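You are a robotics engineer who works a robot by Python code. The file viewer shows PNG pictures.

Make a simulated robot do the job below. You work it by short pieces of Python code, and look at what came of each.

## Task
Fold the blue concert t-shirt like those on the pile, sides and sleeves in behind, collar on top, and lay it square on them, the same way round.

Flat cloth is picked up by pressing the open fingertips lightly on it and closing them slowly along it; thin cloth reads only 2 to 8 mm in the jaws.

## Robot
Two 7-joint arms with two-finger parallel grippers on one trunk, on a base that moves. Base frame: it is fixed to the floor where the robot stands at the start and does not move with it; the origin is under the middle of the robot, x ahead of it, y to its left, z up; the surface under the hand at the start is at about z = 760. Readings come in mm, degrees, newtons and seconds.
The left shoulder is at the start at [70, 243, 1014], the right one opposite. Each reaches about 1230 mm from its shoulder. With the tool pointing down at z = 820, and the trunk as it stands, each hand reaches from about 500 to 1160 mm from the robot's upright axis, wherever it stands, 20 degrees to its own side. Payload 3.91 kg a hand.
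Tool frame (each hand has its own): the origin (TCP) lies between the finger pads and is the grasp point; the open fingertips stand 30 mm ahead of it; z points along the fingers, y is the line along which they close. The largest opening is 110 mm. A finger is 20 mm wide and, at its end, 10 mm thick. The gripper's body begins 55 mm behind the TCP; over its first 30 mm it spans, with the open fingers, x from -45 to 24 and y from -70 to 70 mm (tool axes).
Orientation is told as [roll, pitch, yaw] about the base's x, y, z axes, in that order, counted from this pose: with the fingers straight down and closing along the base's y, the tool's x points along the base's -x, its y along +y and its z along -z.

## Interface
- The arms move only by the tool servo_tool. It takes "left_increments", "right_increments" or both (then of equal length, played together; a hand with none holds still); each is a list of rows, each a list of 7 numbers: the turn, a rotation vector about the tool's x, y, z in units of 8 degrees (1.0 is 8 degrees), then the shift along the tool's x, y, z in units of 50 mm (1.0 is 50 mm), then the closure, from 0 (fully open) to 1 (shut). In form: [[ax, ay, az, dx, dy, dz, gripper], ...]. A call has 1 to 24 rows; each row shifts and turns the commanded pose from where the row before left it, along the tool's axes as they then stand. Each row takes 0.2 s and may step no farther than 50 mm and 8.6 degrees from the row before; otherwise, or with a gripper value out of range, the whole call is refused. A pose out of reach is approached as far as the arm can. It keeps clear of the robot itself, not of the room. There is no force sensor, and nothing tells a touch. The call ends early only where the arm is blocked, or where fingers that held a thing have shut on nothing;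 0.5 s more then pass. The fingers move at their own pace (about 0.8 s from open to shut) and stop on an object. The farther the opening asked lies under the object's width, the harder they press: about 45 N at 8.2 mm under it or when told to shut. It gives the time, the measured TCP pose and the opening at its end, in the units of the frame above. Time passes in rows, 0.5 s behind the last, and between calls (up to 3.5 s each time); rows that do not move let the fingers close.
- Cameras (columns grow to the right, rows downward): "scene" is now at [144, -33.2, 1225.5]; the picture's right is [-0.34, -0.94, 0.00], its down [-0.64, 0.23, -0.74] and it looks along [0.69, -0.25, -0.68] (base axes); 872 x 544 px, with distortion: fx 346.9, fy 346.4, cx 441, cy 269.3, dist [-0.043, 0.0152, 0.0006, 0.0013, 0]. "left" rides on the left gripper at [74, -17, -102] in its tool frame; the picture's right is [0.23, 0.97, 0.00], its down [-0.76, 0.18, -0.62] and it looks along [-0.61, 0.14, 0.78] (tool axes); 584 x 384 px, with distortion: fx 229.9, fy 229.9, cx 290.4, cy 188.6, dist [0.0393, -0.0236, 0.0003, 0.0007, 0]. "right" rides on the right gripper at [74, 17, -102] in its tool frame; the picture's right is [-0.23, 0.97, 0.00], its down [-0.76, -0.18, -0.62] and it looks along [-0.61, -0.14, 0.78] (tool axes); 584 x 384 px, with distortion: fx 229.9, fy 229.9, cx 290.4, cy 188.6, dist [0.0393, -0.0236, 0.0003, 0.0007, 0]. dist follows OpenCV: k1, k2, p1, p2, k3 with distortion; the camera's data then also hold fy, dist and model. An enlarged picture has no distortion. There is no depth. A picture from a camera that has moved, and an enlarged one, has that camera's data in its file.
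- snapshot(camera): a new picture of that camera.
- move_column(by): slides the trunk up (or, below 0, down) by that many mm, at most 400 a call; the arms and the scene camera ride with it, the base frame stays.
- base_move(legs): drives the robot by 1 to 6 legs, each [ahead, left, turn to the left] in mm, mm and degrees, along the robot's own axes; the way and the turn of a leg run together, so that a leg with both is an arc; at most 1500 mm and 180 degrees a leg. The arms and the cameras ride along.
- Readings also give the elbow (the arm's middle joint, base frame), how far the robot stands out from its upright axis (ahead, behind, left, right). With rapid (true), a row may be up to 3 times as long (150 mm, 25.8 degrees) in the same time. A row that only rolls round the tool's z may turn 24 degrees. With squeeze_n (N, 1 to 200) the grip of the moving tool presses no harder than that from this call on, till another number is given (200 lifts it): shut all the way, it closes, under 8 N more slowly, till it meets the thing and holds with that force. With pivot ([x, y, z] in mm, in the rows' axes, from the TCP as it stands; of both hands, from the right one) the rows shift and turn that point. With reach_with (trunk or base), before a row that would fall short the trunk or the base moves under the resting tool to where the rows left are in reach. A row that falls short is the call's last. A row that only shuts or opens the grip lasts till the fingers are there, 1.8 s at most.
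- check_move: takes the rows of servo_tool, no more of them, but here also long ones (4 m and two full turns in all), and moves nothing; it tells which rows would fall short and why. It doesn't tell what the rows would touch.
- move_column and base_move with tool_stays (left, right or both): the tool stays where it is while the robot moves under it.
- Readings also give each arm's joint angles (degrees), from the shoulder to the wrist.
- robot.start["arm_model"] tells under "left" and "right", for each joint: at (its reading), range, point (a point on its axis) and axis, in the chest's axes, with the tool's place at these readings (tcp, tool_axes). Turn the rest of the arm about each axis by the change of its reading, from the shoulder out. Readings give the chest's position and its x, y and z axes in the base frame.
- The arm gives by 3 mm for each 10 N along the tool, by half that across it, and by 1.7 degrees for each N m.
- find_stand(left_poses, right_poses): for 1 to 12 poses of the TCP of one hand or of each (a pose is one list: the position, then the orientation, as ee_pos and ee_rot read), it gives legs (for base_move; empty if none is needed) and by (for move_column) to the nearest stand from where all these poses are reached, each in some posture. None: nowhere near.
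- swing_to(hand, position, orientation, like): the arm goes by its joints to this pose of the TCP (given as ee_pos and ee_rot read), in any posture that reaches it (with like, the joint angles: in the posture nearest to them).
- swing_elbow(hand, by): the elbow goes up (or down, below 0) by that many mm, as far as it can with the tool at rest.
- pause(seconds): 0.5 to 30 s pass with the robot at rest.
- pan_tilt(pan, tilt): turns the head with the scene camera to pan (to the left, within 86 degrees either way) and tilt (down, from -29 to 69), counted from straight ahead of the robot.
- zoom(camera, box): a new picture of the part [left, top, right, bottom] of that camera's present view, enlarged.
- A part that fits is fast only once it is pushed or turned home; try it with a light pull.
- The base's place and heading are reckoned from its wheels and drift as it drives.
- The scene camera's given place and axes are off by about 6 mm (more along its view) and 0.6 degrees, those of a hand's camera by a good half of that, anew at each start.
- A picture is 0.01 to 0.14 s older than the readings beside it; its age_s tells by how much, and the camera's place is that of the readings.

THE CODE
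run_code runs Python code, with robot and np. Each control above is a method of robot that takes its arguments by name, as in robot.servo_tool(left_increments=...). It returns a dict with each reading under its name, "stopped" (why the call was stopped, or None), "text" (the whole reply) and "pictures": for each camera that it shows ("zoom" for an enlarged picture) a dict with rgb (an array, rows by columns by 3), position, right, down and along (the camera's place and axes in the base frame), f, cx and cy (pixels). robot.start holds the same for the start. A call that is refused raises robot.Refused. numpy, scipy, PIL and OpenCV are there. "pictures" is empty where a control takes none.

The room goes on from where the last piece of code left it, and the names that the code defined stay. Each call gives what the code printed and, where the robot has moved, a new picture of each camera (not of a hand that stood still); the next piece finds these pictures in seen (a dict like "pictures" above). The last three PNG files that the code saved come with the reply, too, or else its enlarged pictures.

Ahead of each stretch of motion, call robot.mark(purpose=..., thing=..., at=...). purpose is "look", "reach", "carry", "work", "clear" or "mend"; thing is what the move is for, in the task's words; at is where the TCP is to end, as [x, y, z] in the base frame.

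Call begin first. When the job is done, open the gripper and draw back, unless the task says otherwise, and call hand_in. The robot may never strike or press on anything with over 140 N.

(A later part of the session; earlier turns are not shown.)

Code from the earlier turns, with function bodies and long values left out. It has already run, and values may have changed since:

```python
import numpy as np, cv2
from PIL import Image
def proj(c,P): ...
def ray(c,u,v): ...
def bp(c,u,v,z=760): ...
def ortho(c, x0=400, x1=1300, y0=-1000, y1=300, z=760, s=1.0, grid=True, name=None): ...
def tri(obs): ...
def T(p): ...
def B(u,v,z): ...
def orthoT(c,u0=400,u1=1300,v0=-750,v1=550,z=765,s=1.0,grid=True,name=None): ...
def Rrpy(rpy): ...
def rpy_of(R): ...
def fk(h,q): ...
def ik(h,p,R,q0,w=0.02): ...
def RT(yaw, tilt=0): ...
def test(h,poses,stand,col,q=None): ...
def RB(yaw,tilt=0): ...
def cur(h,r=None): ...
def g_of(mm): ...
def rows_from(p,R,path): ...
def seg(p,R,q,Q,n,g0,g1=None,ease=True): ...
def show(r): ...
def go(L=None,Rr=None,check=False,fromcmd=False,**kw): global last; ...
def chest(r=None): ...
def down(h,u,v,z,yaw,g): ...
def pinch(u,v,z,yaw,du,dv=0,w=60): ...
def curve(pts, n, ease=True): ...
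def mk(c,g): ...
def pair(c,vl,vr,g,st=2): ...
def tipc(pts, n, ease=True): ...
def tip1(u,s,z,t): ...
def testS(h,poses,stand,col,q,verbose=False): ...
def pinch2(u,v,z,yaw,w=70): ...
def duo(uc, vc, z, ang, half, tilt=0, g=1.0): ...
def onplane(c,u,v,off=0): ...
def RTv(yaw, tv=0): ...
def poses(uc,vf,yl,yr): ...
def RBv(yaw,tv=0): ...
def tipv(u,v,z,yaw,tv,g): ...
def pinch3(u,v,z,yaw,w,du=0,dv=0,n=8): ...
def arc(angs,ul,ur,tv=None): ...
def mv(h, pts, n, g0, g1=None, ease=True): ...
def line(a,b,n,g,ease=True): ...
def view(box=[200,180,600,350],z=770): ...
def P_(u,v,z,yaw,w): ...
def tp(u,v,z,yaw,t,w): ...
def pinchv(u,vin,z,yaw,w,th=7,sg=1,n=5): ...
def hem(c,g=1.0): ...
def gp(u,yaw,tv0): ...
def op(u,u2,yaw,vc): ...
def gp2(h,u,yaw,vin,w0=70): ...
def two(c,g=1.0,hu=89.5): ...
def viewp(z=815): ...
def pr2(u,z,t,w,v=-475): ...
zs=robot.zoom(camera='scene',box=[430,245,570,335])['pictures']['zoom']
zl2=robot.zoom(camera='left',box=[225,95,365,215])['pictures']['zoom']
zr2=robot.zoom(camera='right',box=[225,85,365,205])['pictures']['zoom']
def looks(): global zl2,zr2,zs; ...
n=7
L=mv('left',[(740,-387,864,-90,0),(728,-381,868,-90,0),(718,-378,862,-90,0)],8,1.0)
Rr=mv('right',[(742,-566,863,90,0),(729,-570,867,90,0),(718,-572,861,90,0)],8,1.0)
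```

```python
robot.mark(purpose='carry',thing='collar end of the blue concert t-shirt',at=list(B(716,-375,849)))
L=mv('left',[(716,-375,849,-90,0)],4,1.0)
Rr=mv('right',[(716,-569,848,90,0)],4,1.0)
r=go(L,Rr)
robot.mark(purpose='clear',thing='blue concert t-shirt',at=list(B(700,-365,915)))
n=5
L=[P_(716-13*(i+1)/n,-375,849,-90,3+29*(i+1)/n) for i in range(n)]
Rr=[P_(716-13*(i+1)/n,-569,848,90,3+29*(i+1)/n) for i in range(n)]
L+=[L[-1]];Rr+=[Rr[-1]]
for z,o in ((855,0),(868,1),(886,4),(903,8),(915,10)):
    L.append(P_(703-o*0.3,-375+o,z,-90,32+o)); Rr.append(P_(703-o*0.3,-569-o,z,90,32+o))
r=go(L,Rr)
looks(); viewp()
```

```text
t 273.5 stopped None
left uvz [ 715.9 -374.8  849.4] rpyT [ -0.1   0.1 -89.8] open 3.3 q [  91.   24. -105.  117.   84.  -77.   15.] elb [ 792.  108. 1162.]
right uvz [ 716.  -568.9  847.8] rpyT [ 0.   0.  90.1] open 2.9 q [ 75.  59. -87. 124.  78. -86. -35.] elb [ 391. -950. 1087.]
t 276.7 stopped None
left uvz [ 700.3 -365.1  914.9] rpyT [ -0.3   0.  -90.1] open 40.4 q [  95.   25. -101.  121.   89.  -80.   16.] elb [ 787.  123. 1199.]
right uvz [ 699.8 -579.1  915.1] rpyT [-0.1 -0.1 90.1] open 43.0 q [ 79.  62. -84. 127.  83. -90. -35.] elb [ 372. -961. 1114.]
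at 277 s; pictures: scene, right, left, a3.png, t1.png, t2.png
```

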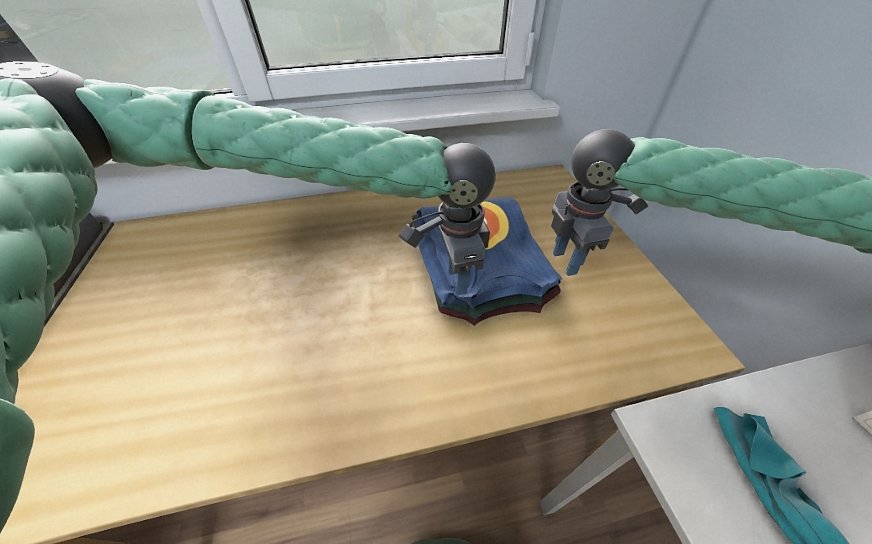

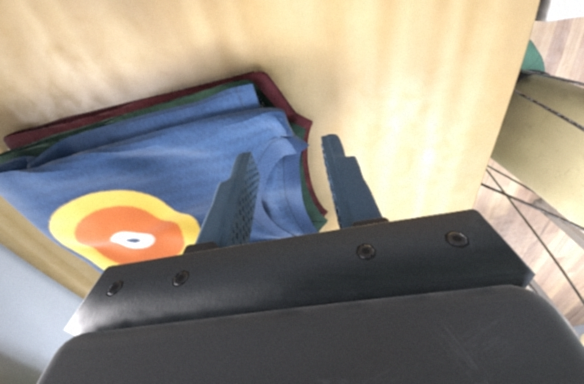

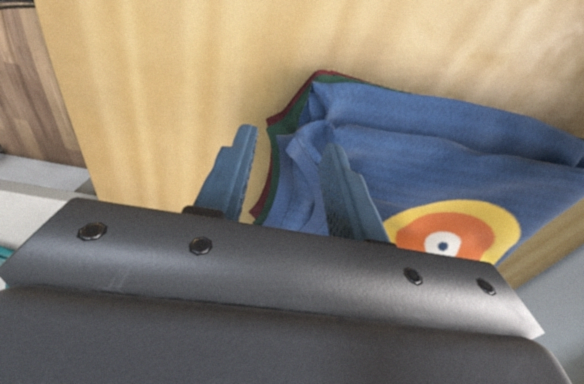

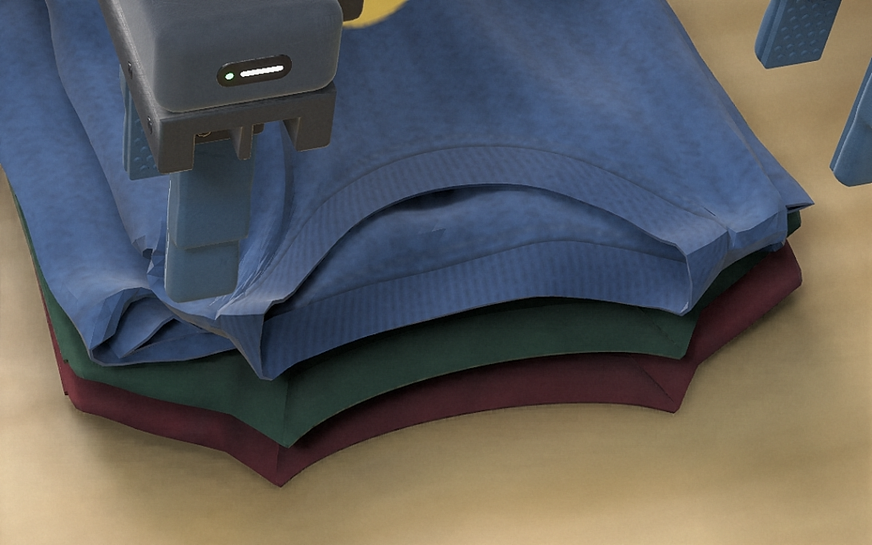

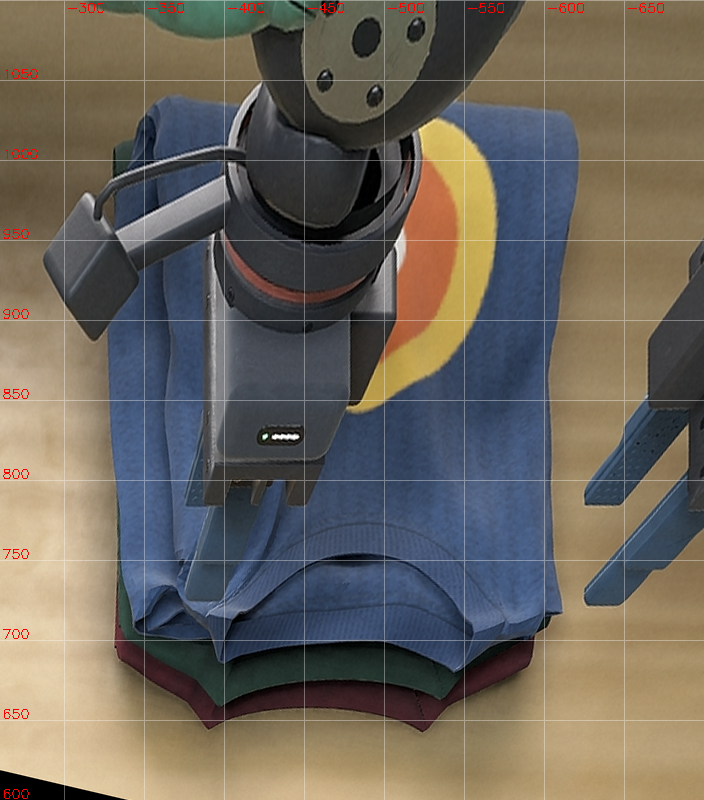

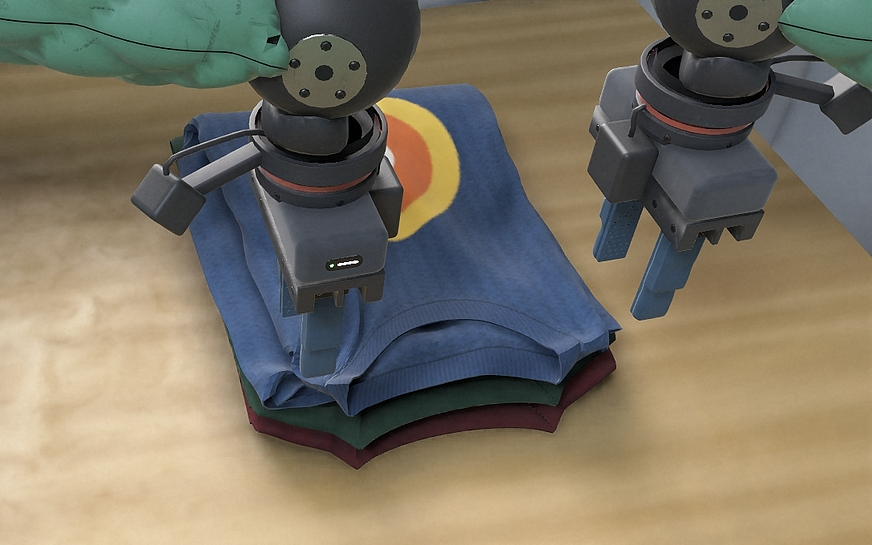

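```python
zl3=robot.zoom(camera='left',box=[290,50,584,290])['pictures']['zoom']
zr3=robot.zoom(camera='right',box=[0,50,300,290])['pictures']['zoom']
zs3=robot.zoom(camera='scene',box=[400,185,540,275])['pictures']['zoom']
Image.fromarray(zl3['rgb']).save('a1.png');Image.fromarray(zr3['rgb']).save('a2.png');Image.fromarray(zs3['rgb']).save('a3.png')
```

```text
at 277 s; pictures: a1.png, a2.png, a3.png
```

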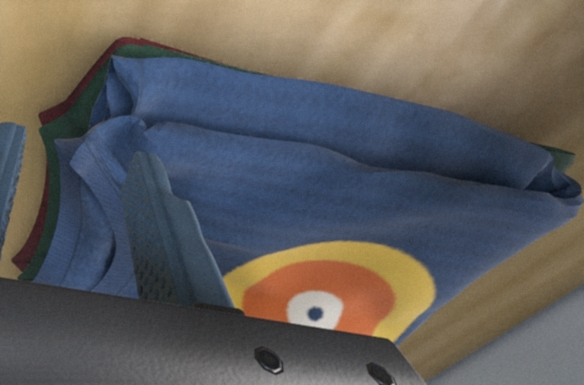

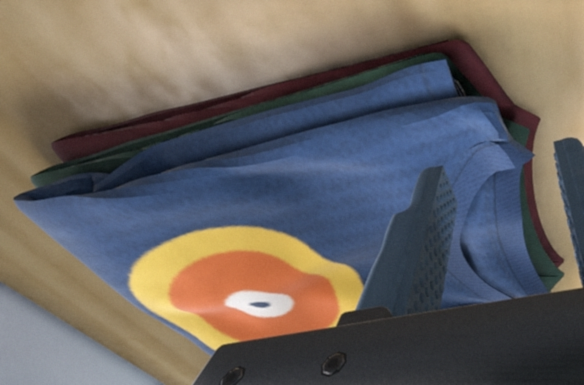

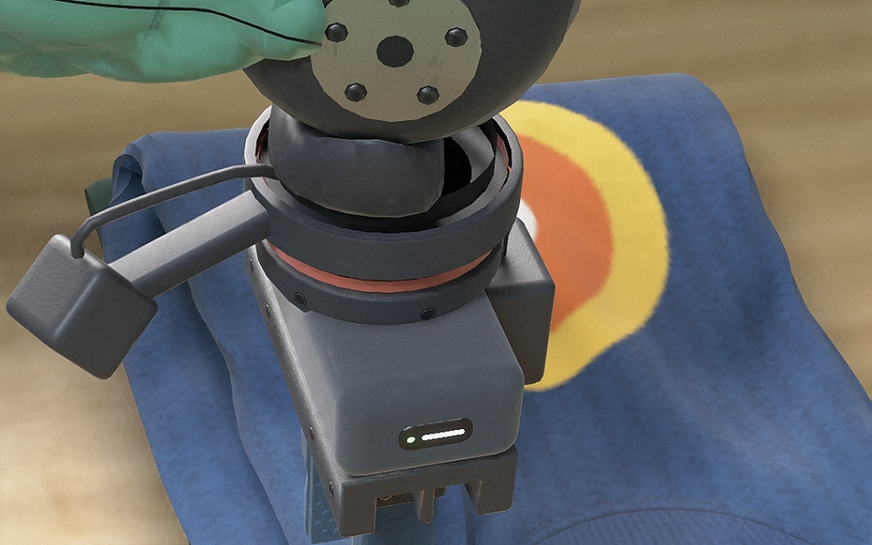

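```python
def tt(obs):
    p,res=tri(obs); print(T(p).round(1),res)
tt([(zl3,315,313),(zr3,259,304)])   # logo centre
tt([(zr3,15,199),(zs3,695,76)])  # far right corner
tt([(zl3,582,200),(zs3,140,138)]) # far left corner
tt([(zl3,574,153),(zs3,86,188)]) # green far left
orthoT(zl3,u0=650,u1=1100,v0=-680,v1=-280,z=830,s=1.5,name='b1.png')
orthoT(zr3,u0=650,u1=1100,v0=-680,v1=-280,z=830,s=1.5,name='b2.png')
Image.fromarray(np.hstack([np.array(Image.open(f'b{i}.png').convert('RGB')) for i in (1,2)])).save('b3.png')
```

```text
[ 918.8 -477.3  836.1] [0.3 0.3]
[ 989.5 -599.1  842.1] [0.1 0.1]
[1021.5 -353.1  827.8] [5.6 5.6]
[1019.7 -330.2  805.2] [3.2 3.2]
at 277 s; pictures: b1.png, b2.png, b3.png
```

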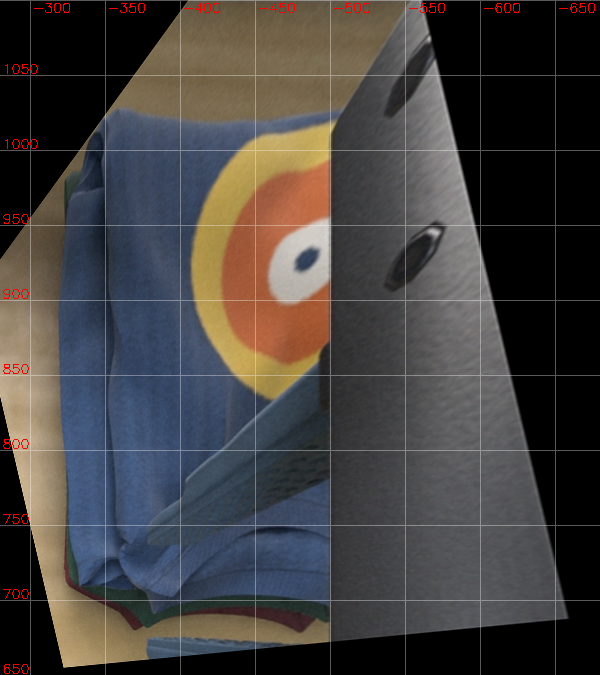

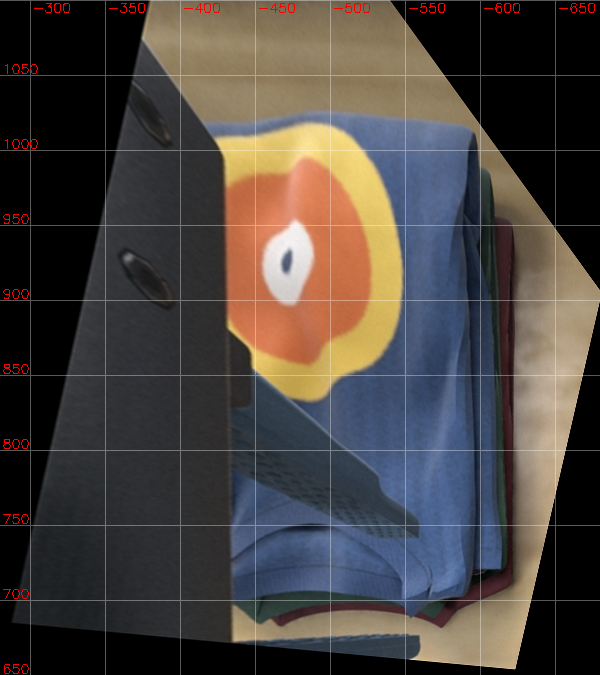

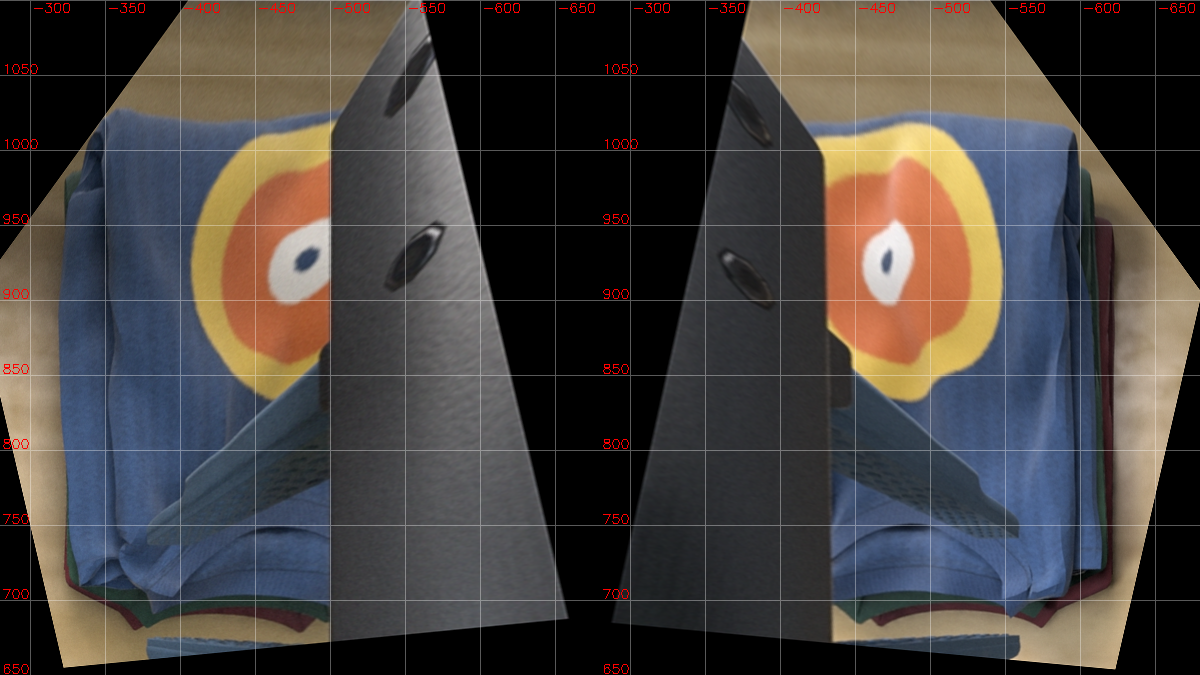

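```python
robot.mark(purpose='work',thing='cross fold of the blue concert t-shirt',at=list(B(972,-385,836)))
L=mv('left',[(830,-375,918,-90,0),(945,-384,905,-90,0),(972,-385,872,-90,0),(972,-385,852,-90,0)],13,g_of(42),g_of(46))
Rr=mv('right',[(830,-575,918,90,0),(942,-570,908,90,0),(968,-570,876,90,0),(968,-570,852,90,0)],13,g_of(42),g_of(46))
for z in (845,839,836,836):
    L.append(P_(972,-385,z,-90,46)); Rr.append(P_(968,-570,z,90,46))
go(L,Rr,check=True)
r=go(L,Rr)
def looks2():
    global zl3,zr3,zs3
    zs3=robot.zoom(camera='scene',box=[380,170,620,350])['pictures']['zoom']
    Image.fromarray(zs3['rgb']).save('a3.png')
looks2()
```

```text
every row is in reach
t 280.7 stopped None
left uvz [ 972.4 -385.3  839.4] rpyT [  0.2   0.  -90.2] open 45.9 q [  89.   20. -102.   85.   90.  -77.  -16.] elb [ 795.   77. 1147.]
right uvz [ 968.4 -571.3  839.2] rpyT [ 0.1 -0.  89.5] open 45.4 q [ 78.  39. -86.  87.  81. -86. -52.] elb [ 543. -846. 1077.]
at 282 s; pictures: scene, right, left, a3.png
```

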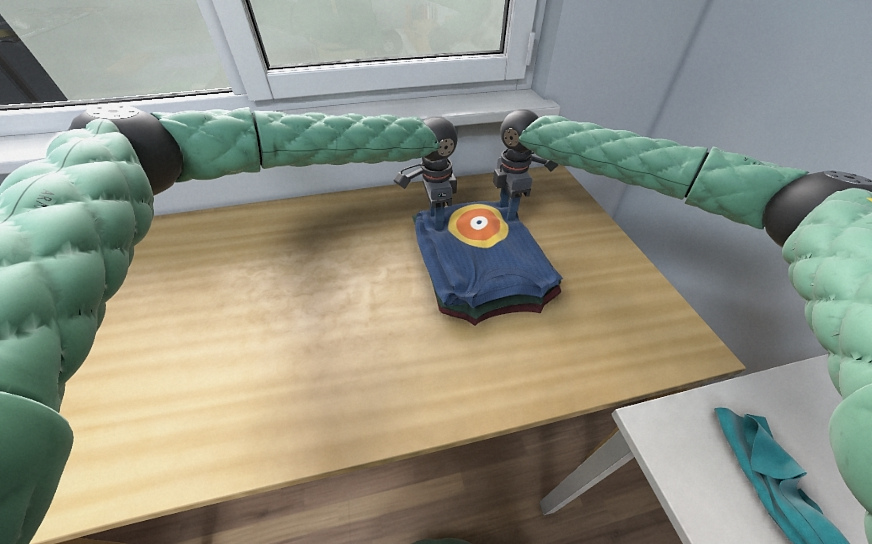

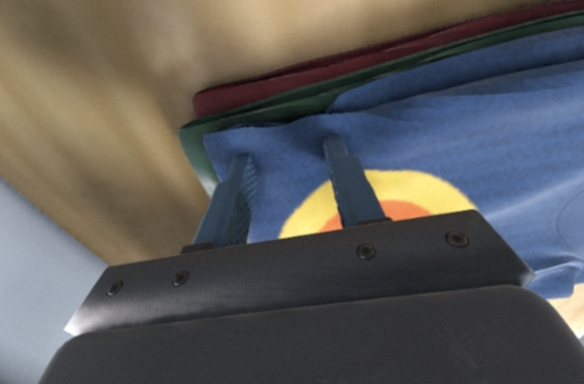

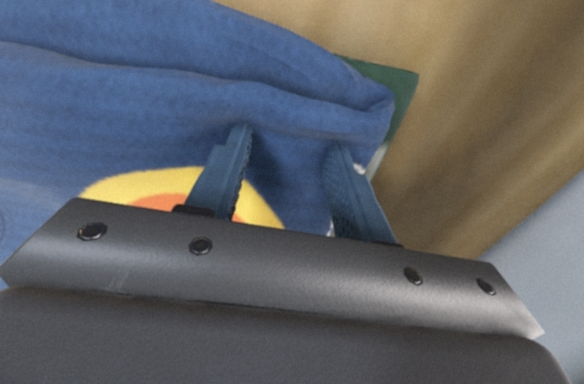

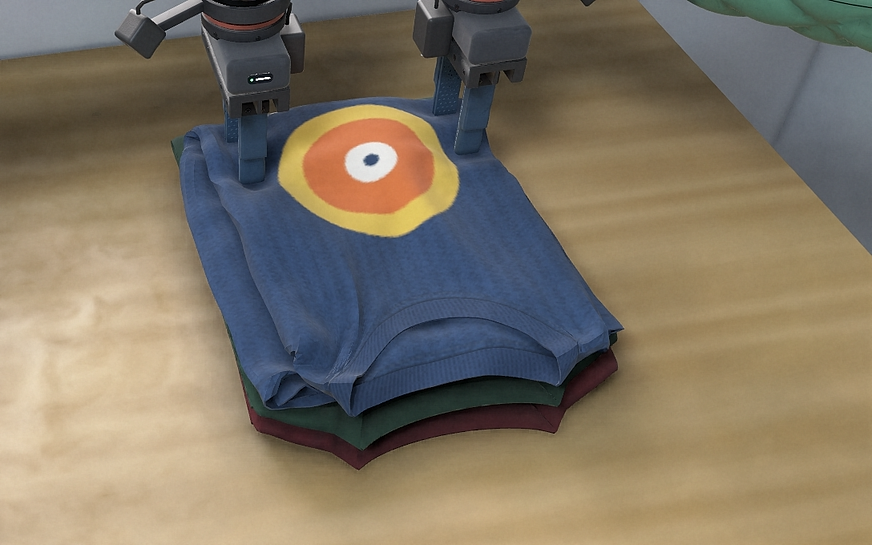

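```python
robot.mark(purpose='clear',thing='blue concert t-shirt',at=list(B(960,-375,915)))
L=mv('left',[(972,-385,870,-90,0),(960,-375,915,-90,0)],6,g_of(46))
Rr=mv('right',[(968,-571,870,90,0),(956,-581,915,90,0)],6,g_of(46))
r=go(L,Rr)
viewp(z=825)
zl3=robot.snapshot(camera='left')['pictures']['left']; zr3=robot.snapshot(camera='right')['pictures']['right']
```

```text
t 284.3 stopped None
left uvz [ 959.5 -375.1  912. ] rpyT [  0.1   0.2 -89.6] open 46.2 q [  94.   22. -101.   89.   93.  -81.  -13.] elb [ 792.   98. 1190.]
right uvz [ 955.2 -580.2  911.4] rpyT [-0.2  0.5 90.1] open 46.0 q [ 82.  42. -85.  91.  83. -90. -51.] elb [ 532. -863. 1112.]
at 284 s; pictures: scene, right, left, t1.png, t2.png
```

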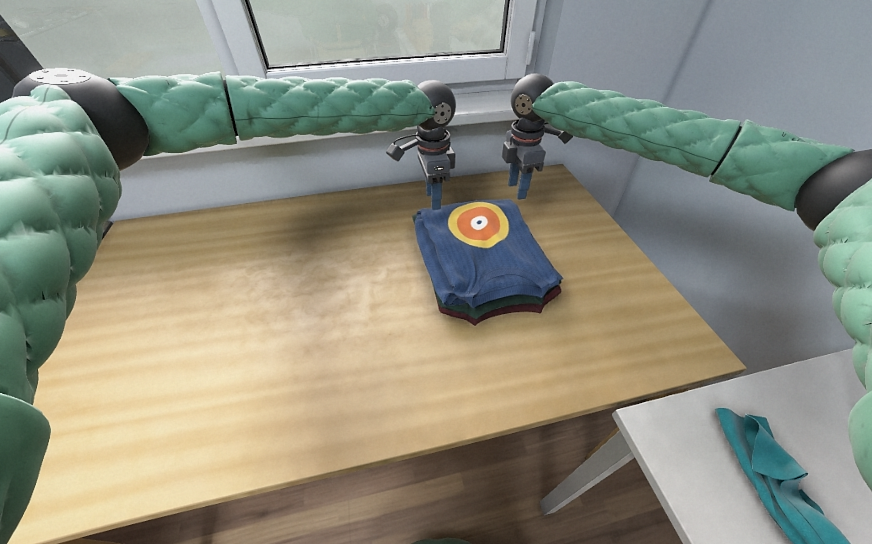

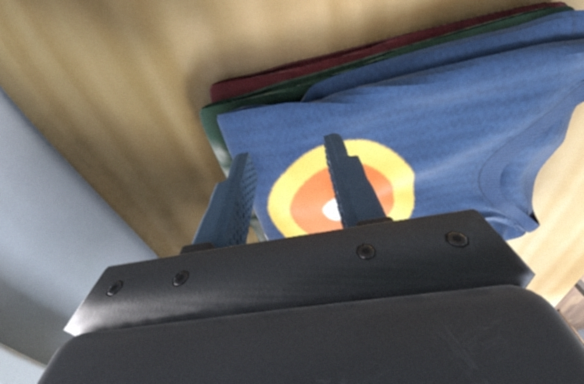

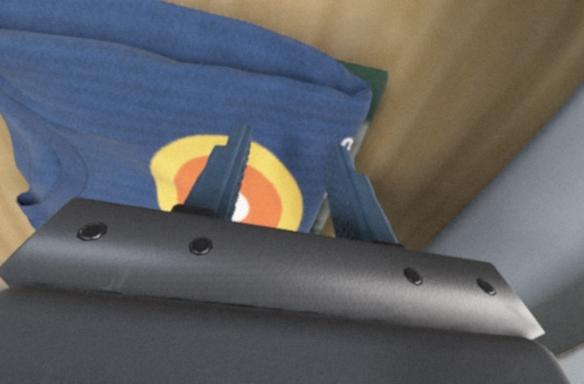

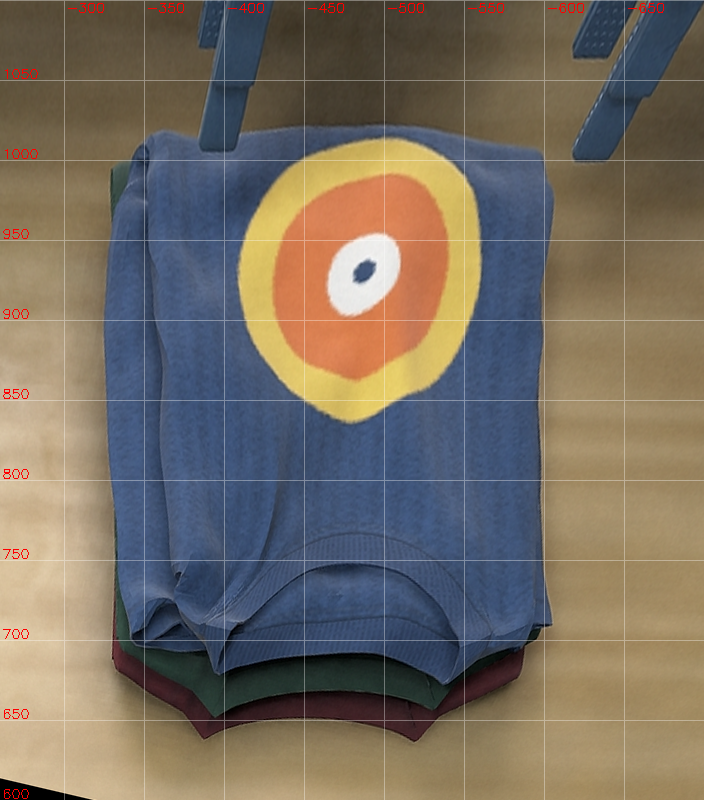

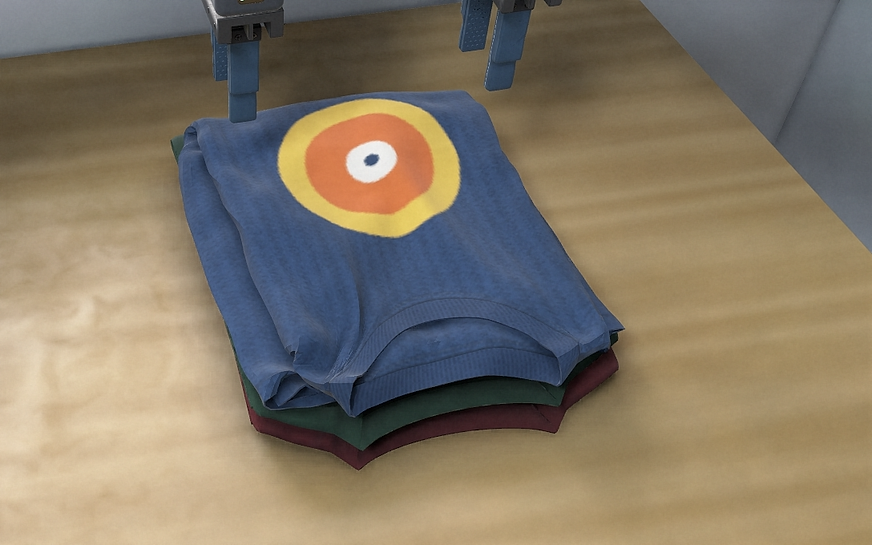

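```python
robot.mark(purpose='clear',thing='blue concert t-shirt',at=list(B(760,-190,990)))
L=mv('left',[(900,-310,960,-90,0),(760,-190,990,-90,0)],11,g_of(46),0.0)
Rr=mv('right',[(895,-625,960,90,0),(770,-700,990,90,0)],11,g_of(46),0.0)
go(L,Rr,check=True)
r=go(L,Rr,squeeze_n=200)
viewp(z=820)
```

```text
every row is in reach
t 286.9 stopped None
left uvz [ 760.8 -188.   990.2] rpyT [  0.   -0.2 -90.2] open 109.5 q [ 101.   47. -100.  127.   94.  -84.   -1.] elb [ 706.  312. 1233.]
right uvz [ 770.9 -701.9  990.2] rpyT [ 0.2 -0.4 90.1] open 110.0 q [ 84.  65. -80. 113.  90. -95. -52.] elb [ 346. -973. 1144.]
at 287 s; pictures: scene, right, left, t1.png, t2.png
```

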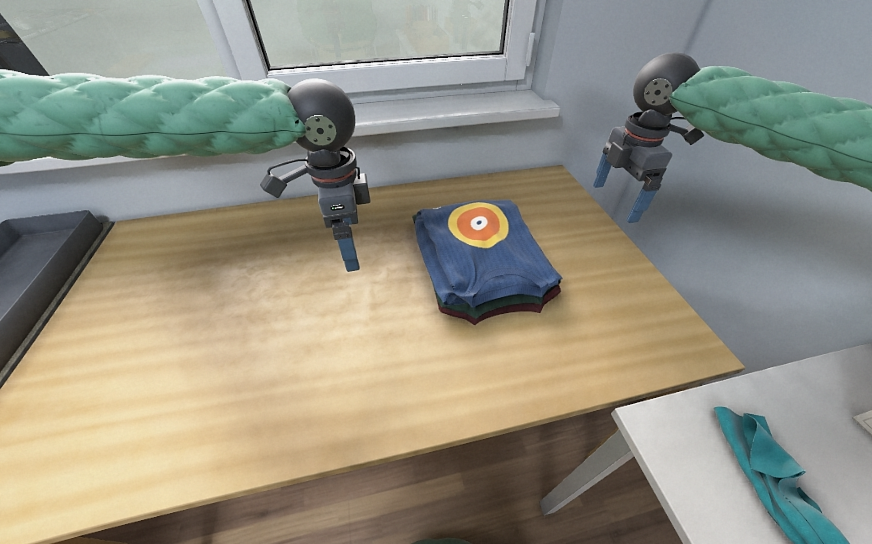

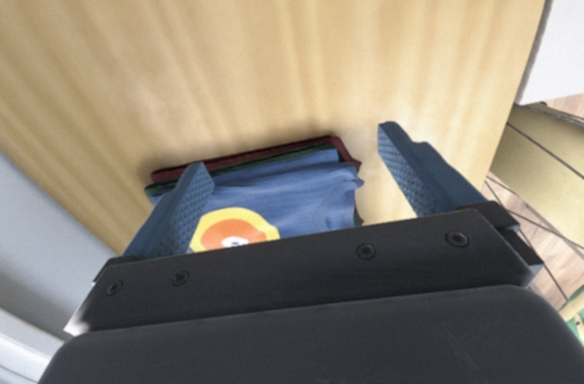

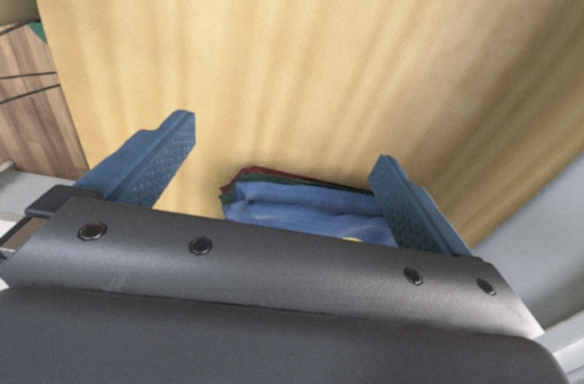

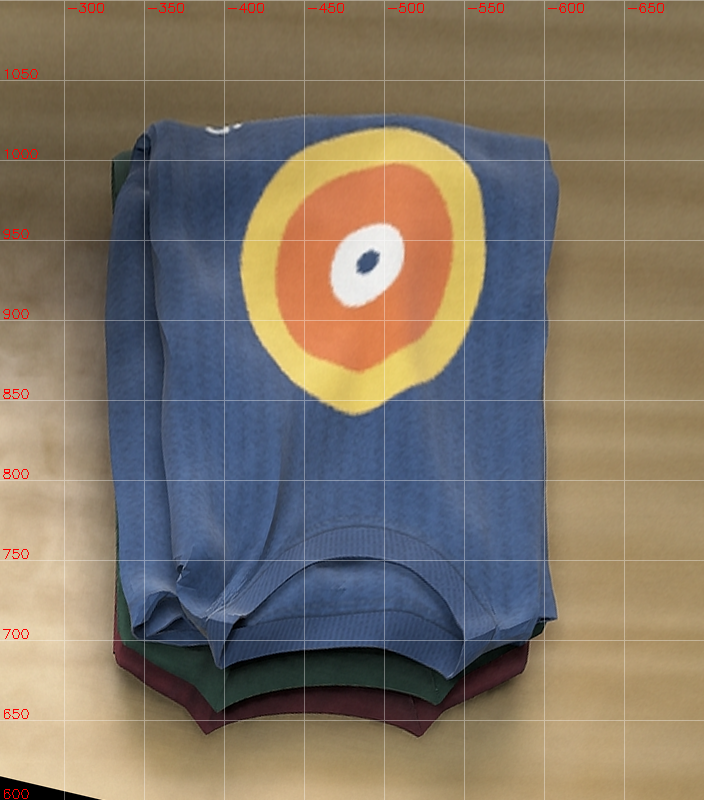

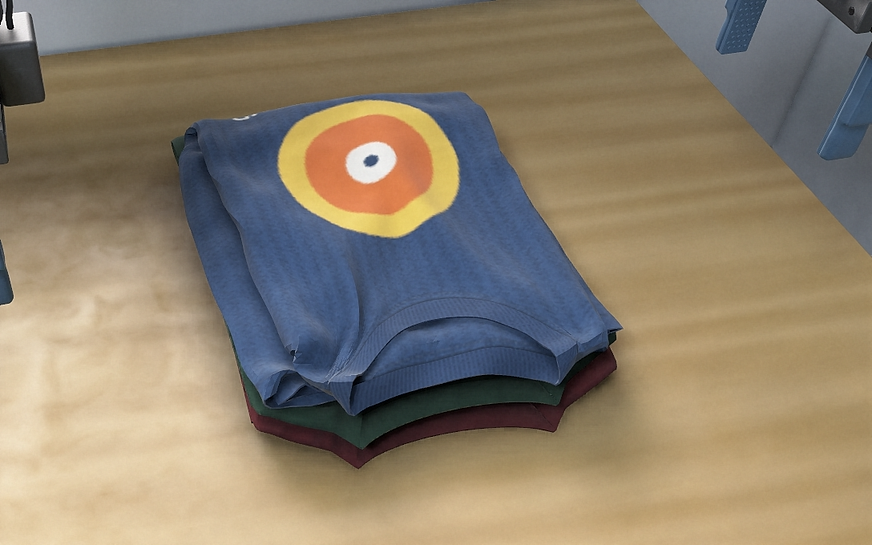

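Request:
hand_in()

```text
Handed in.
```

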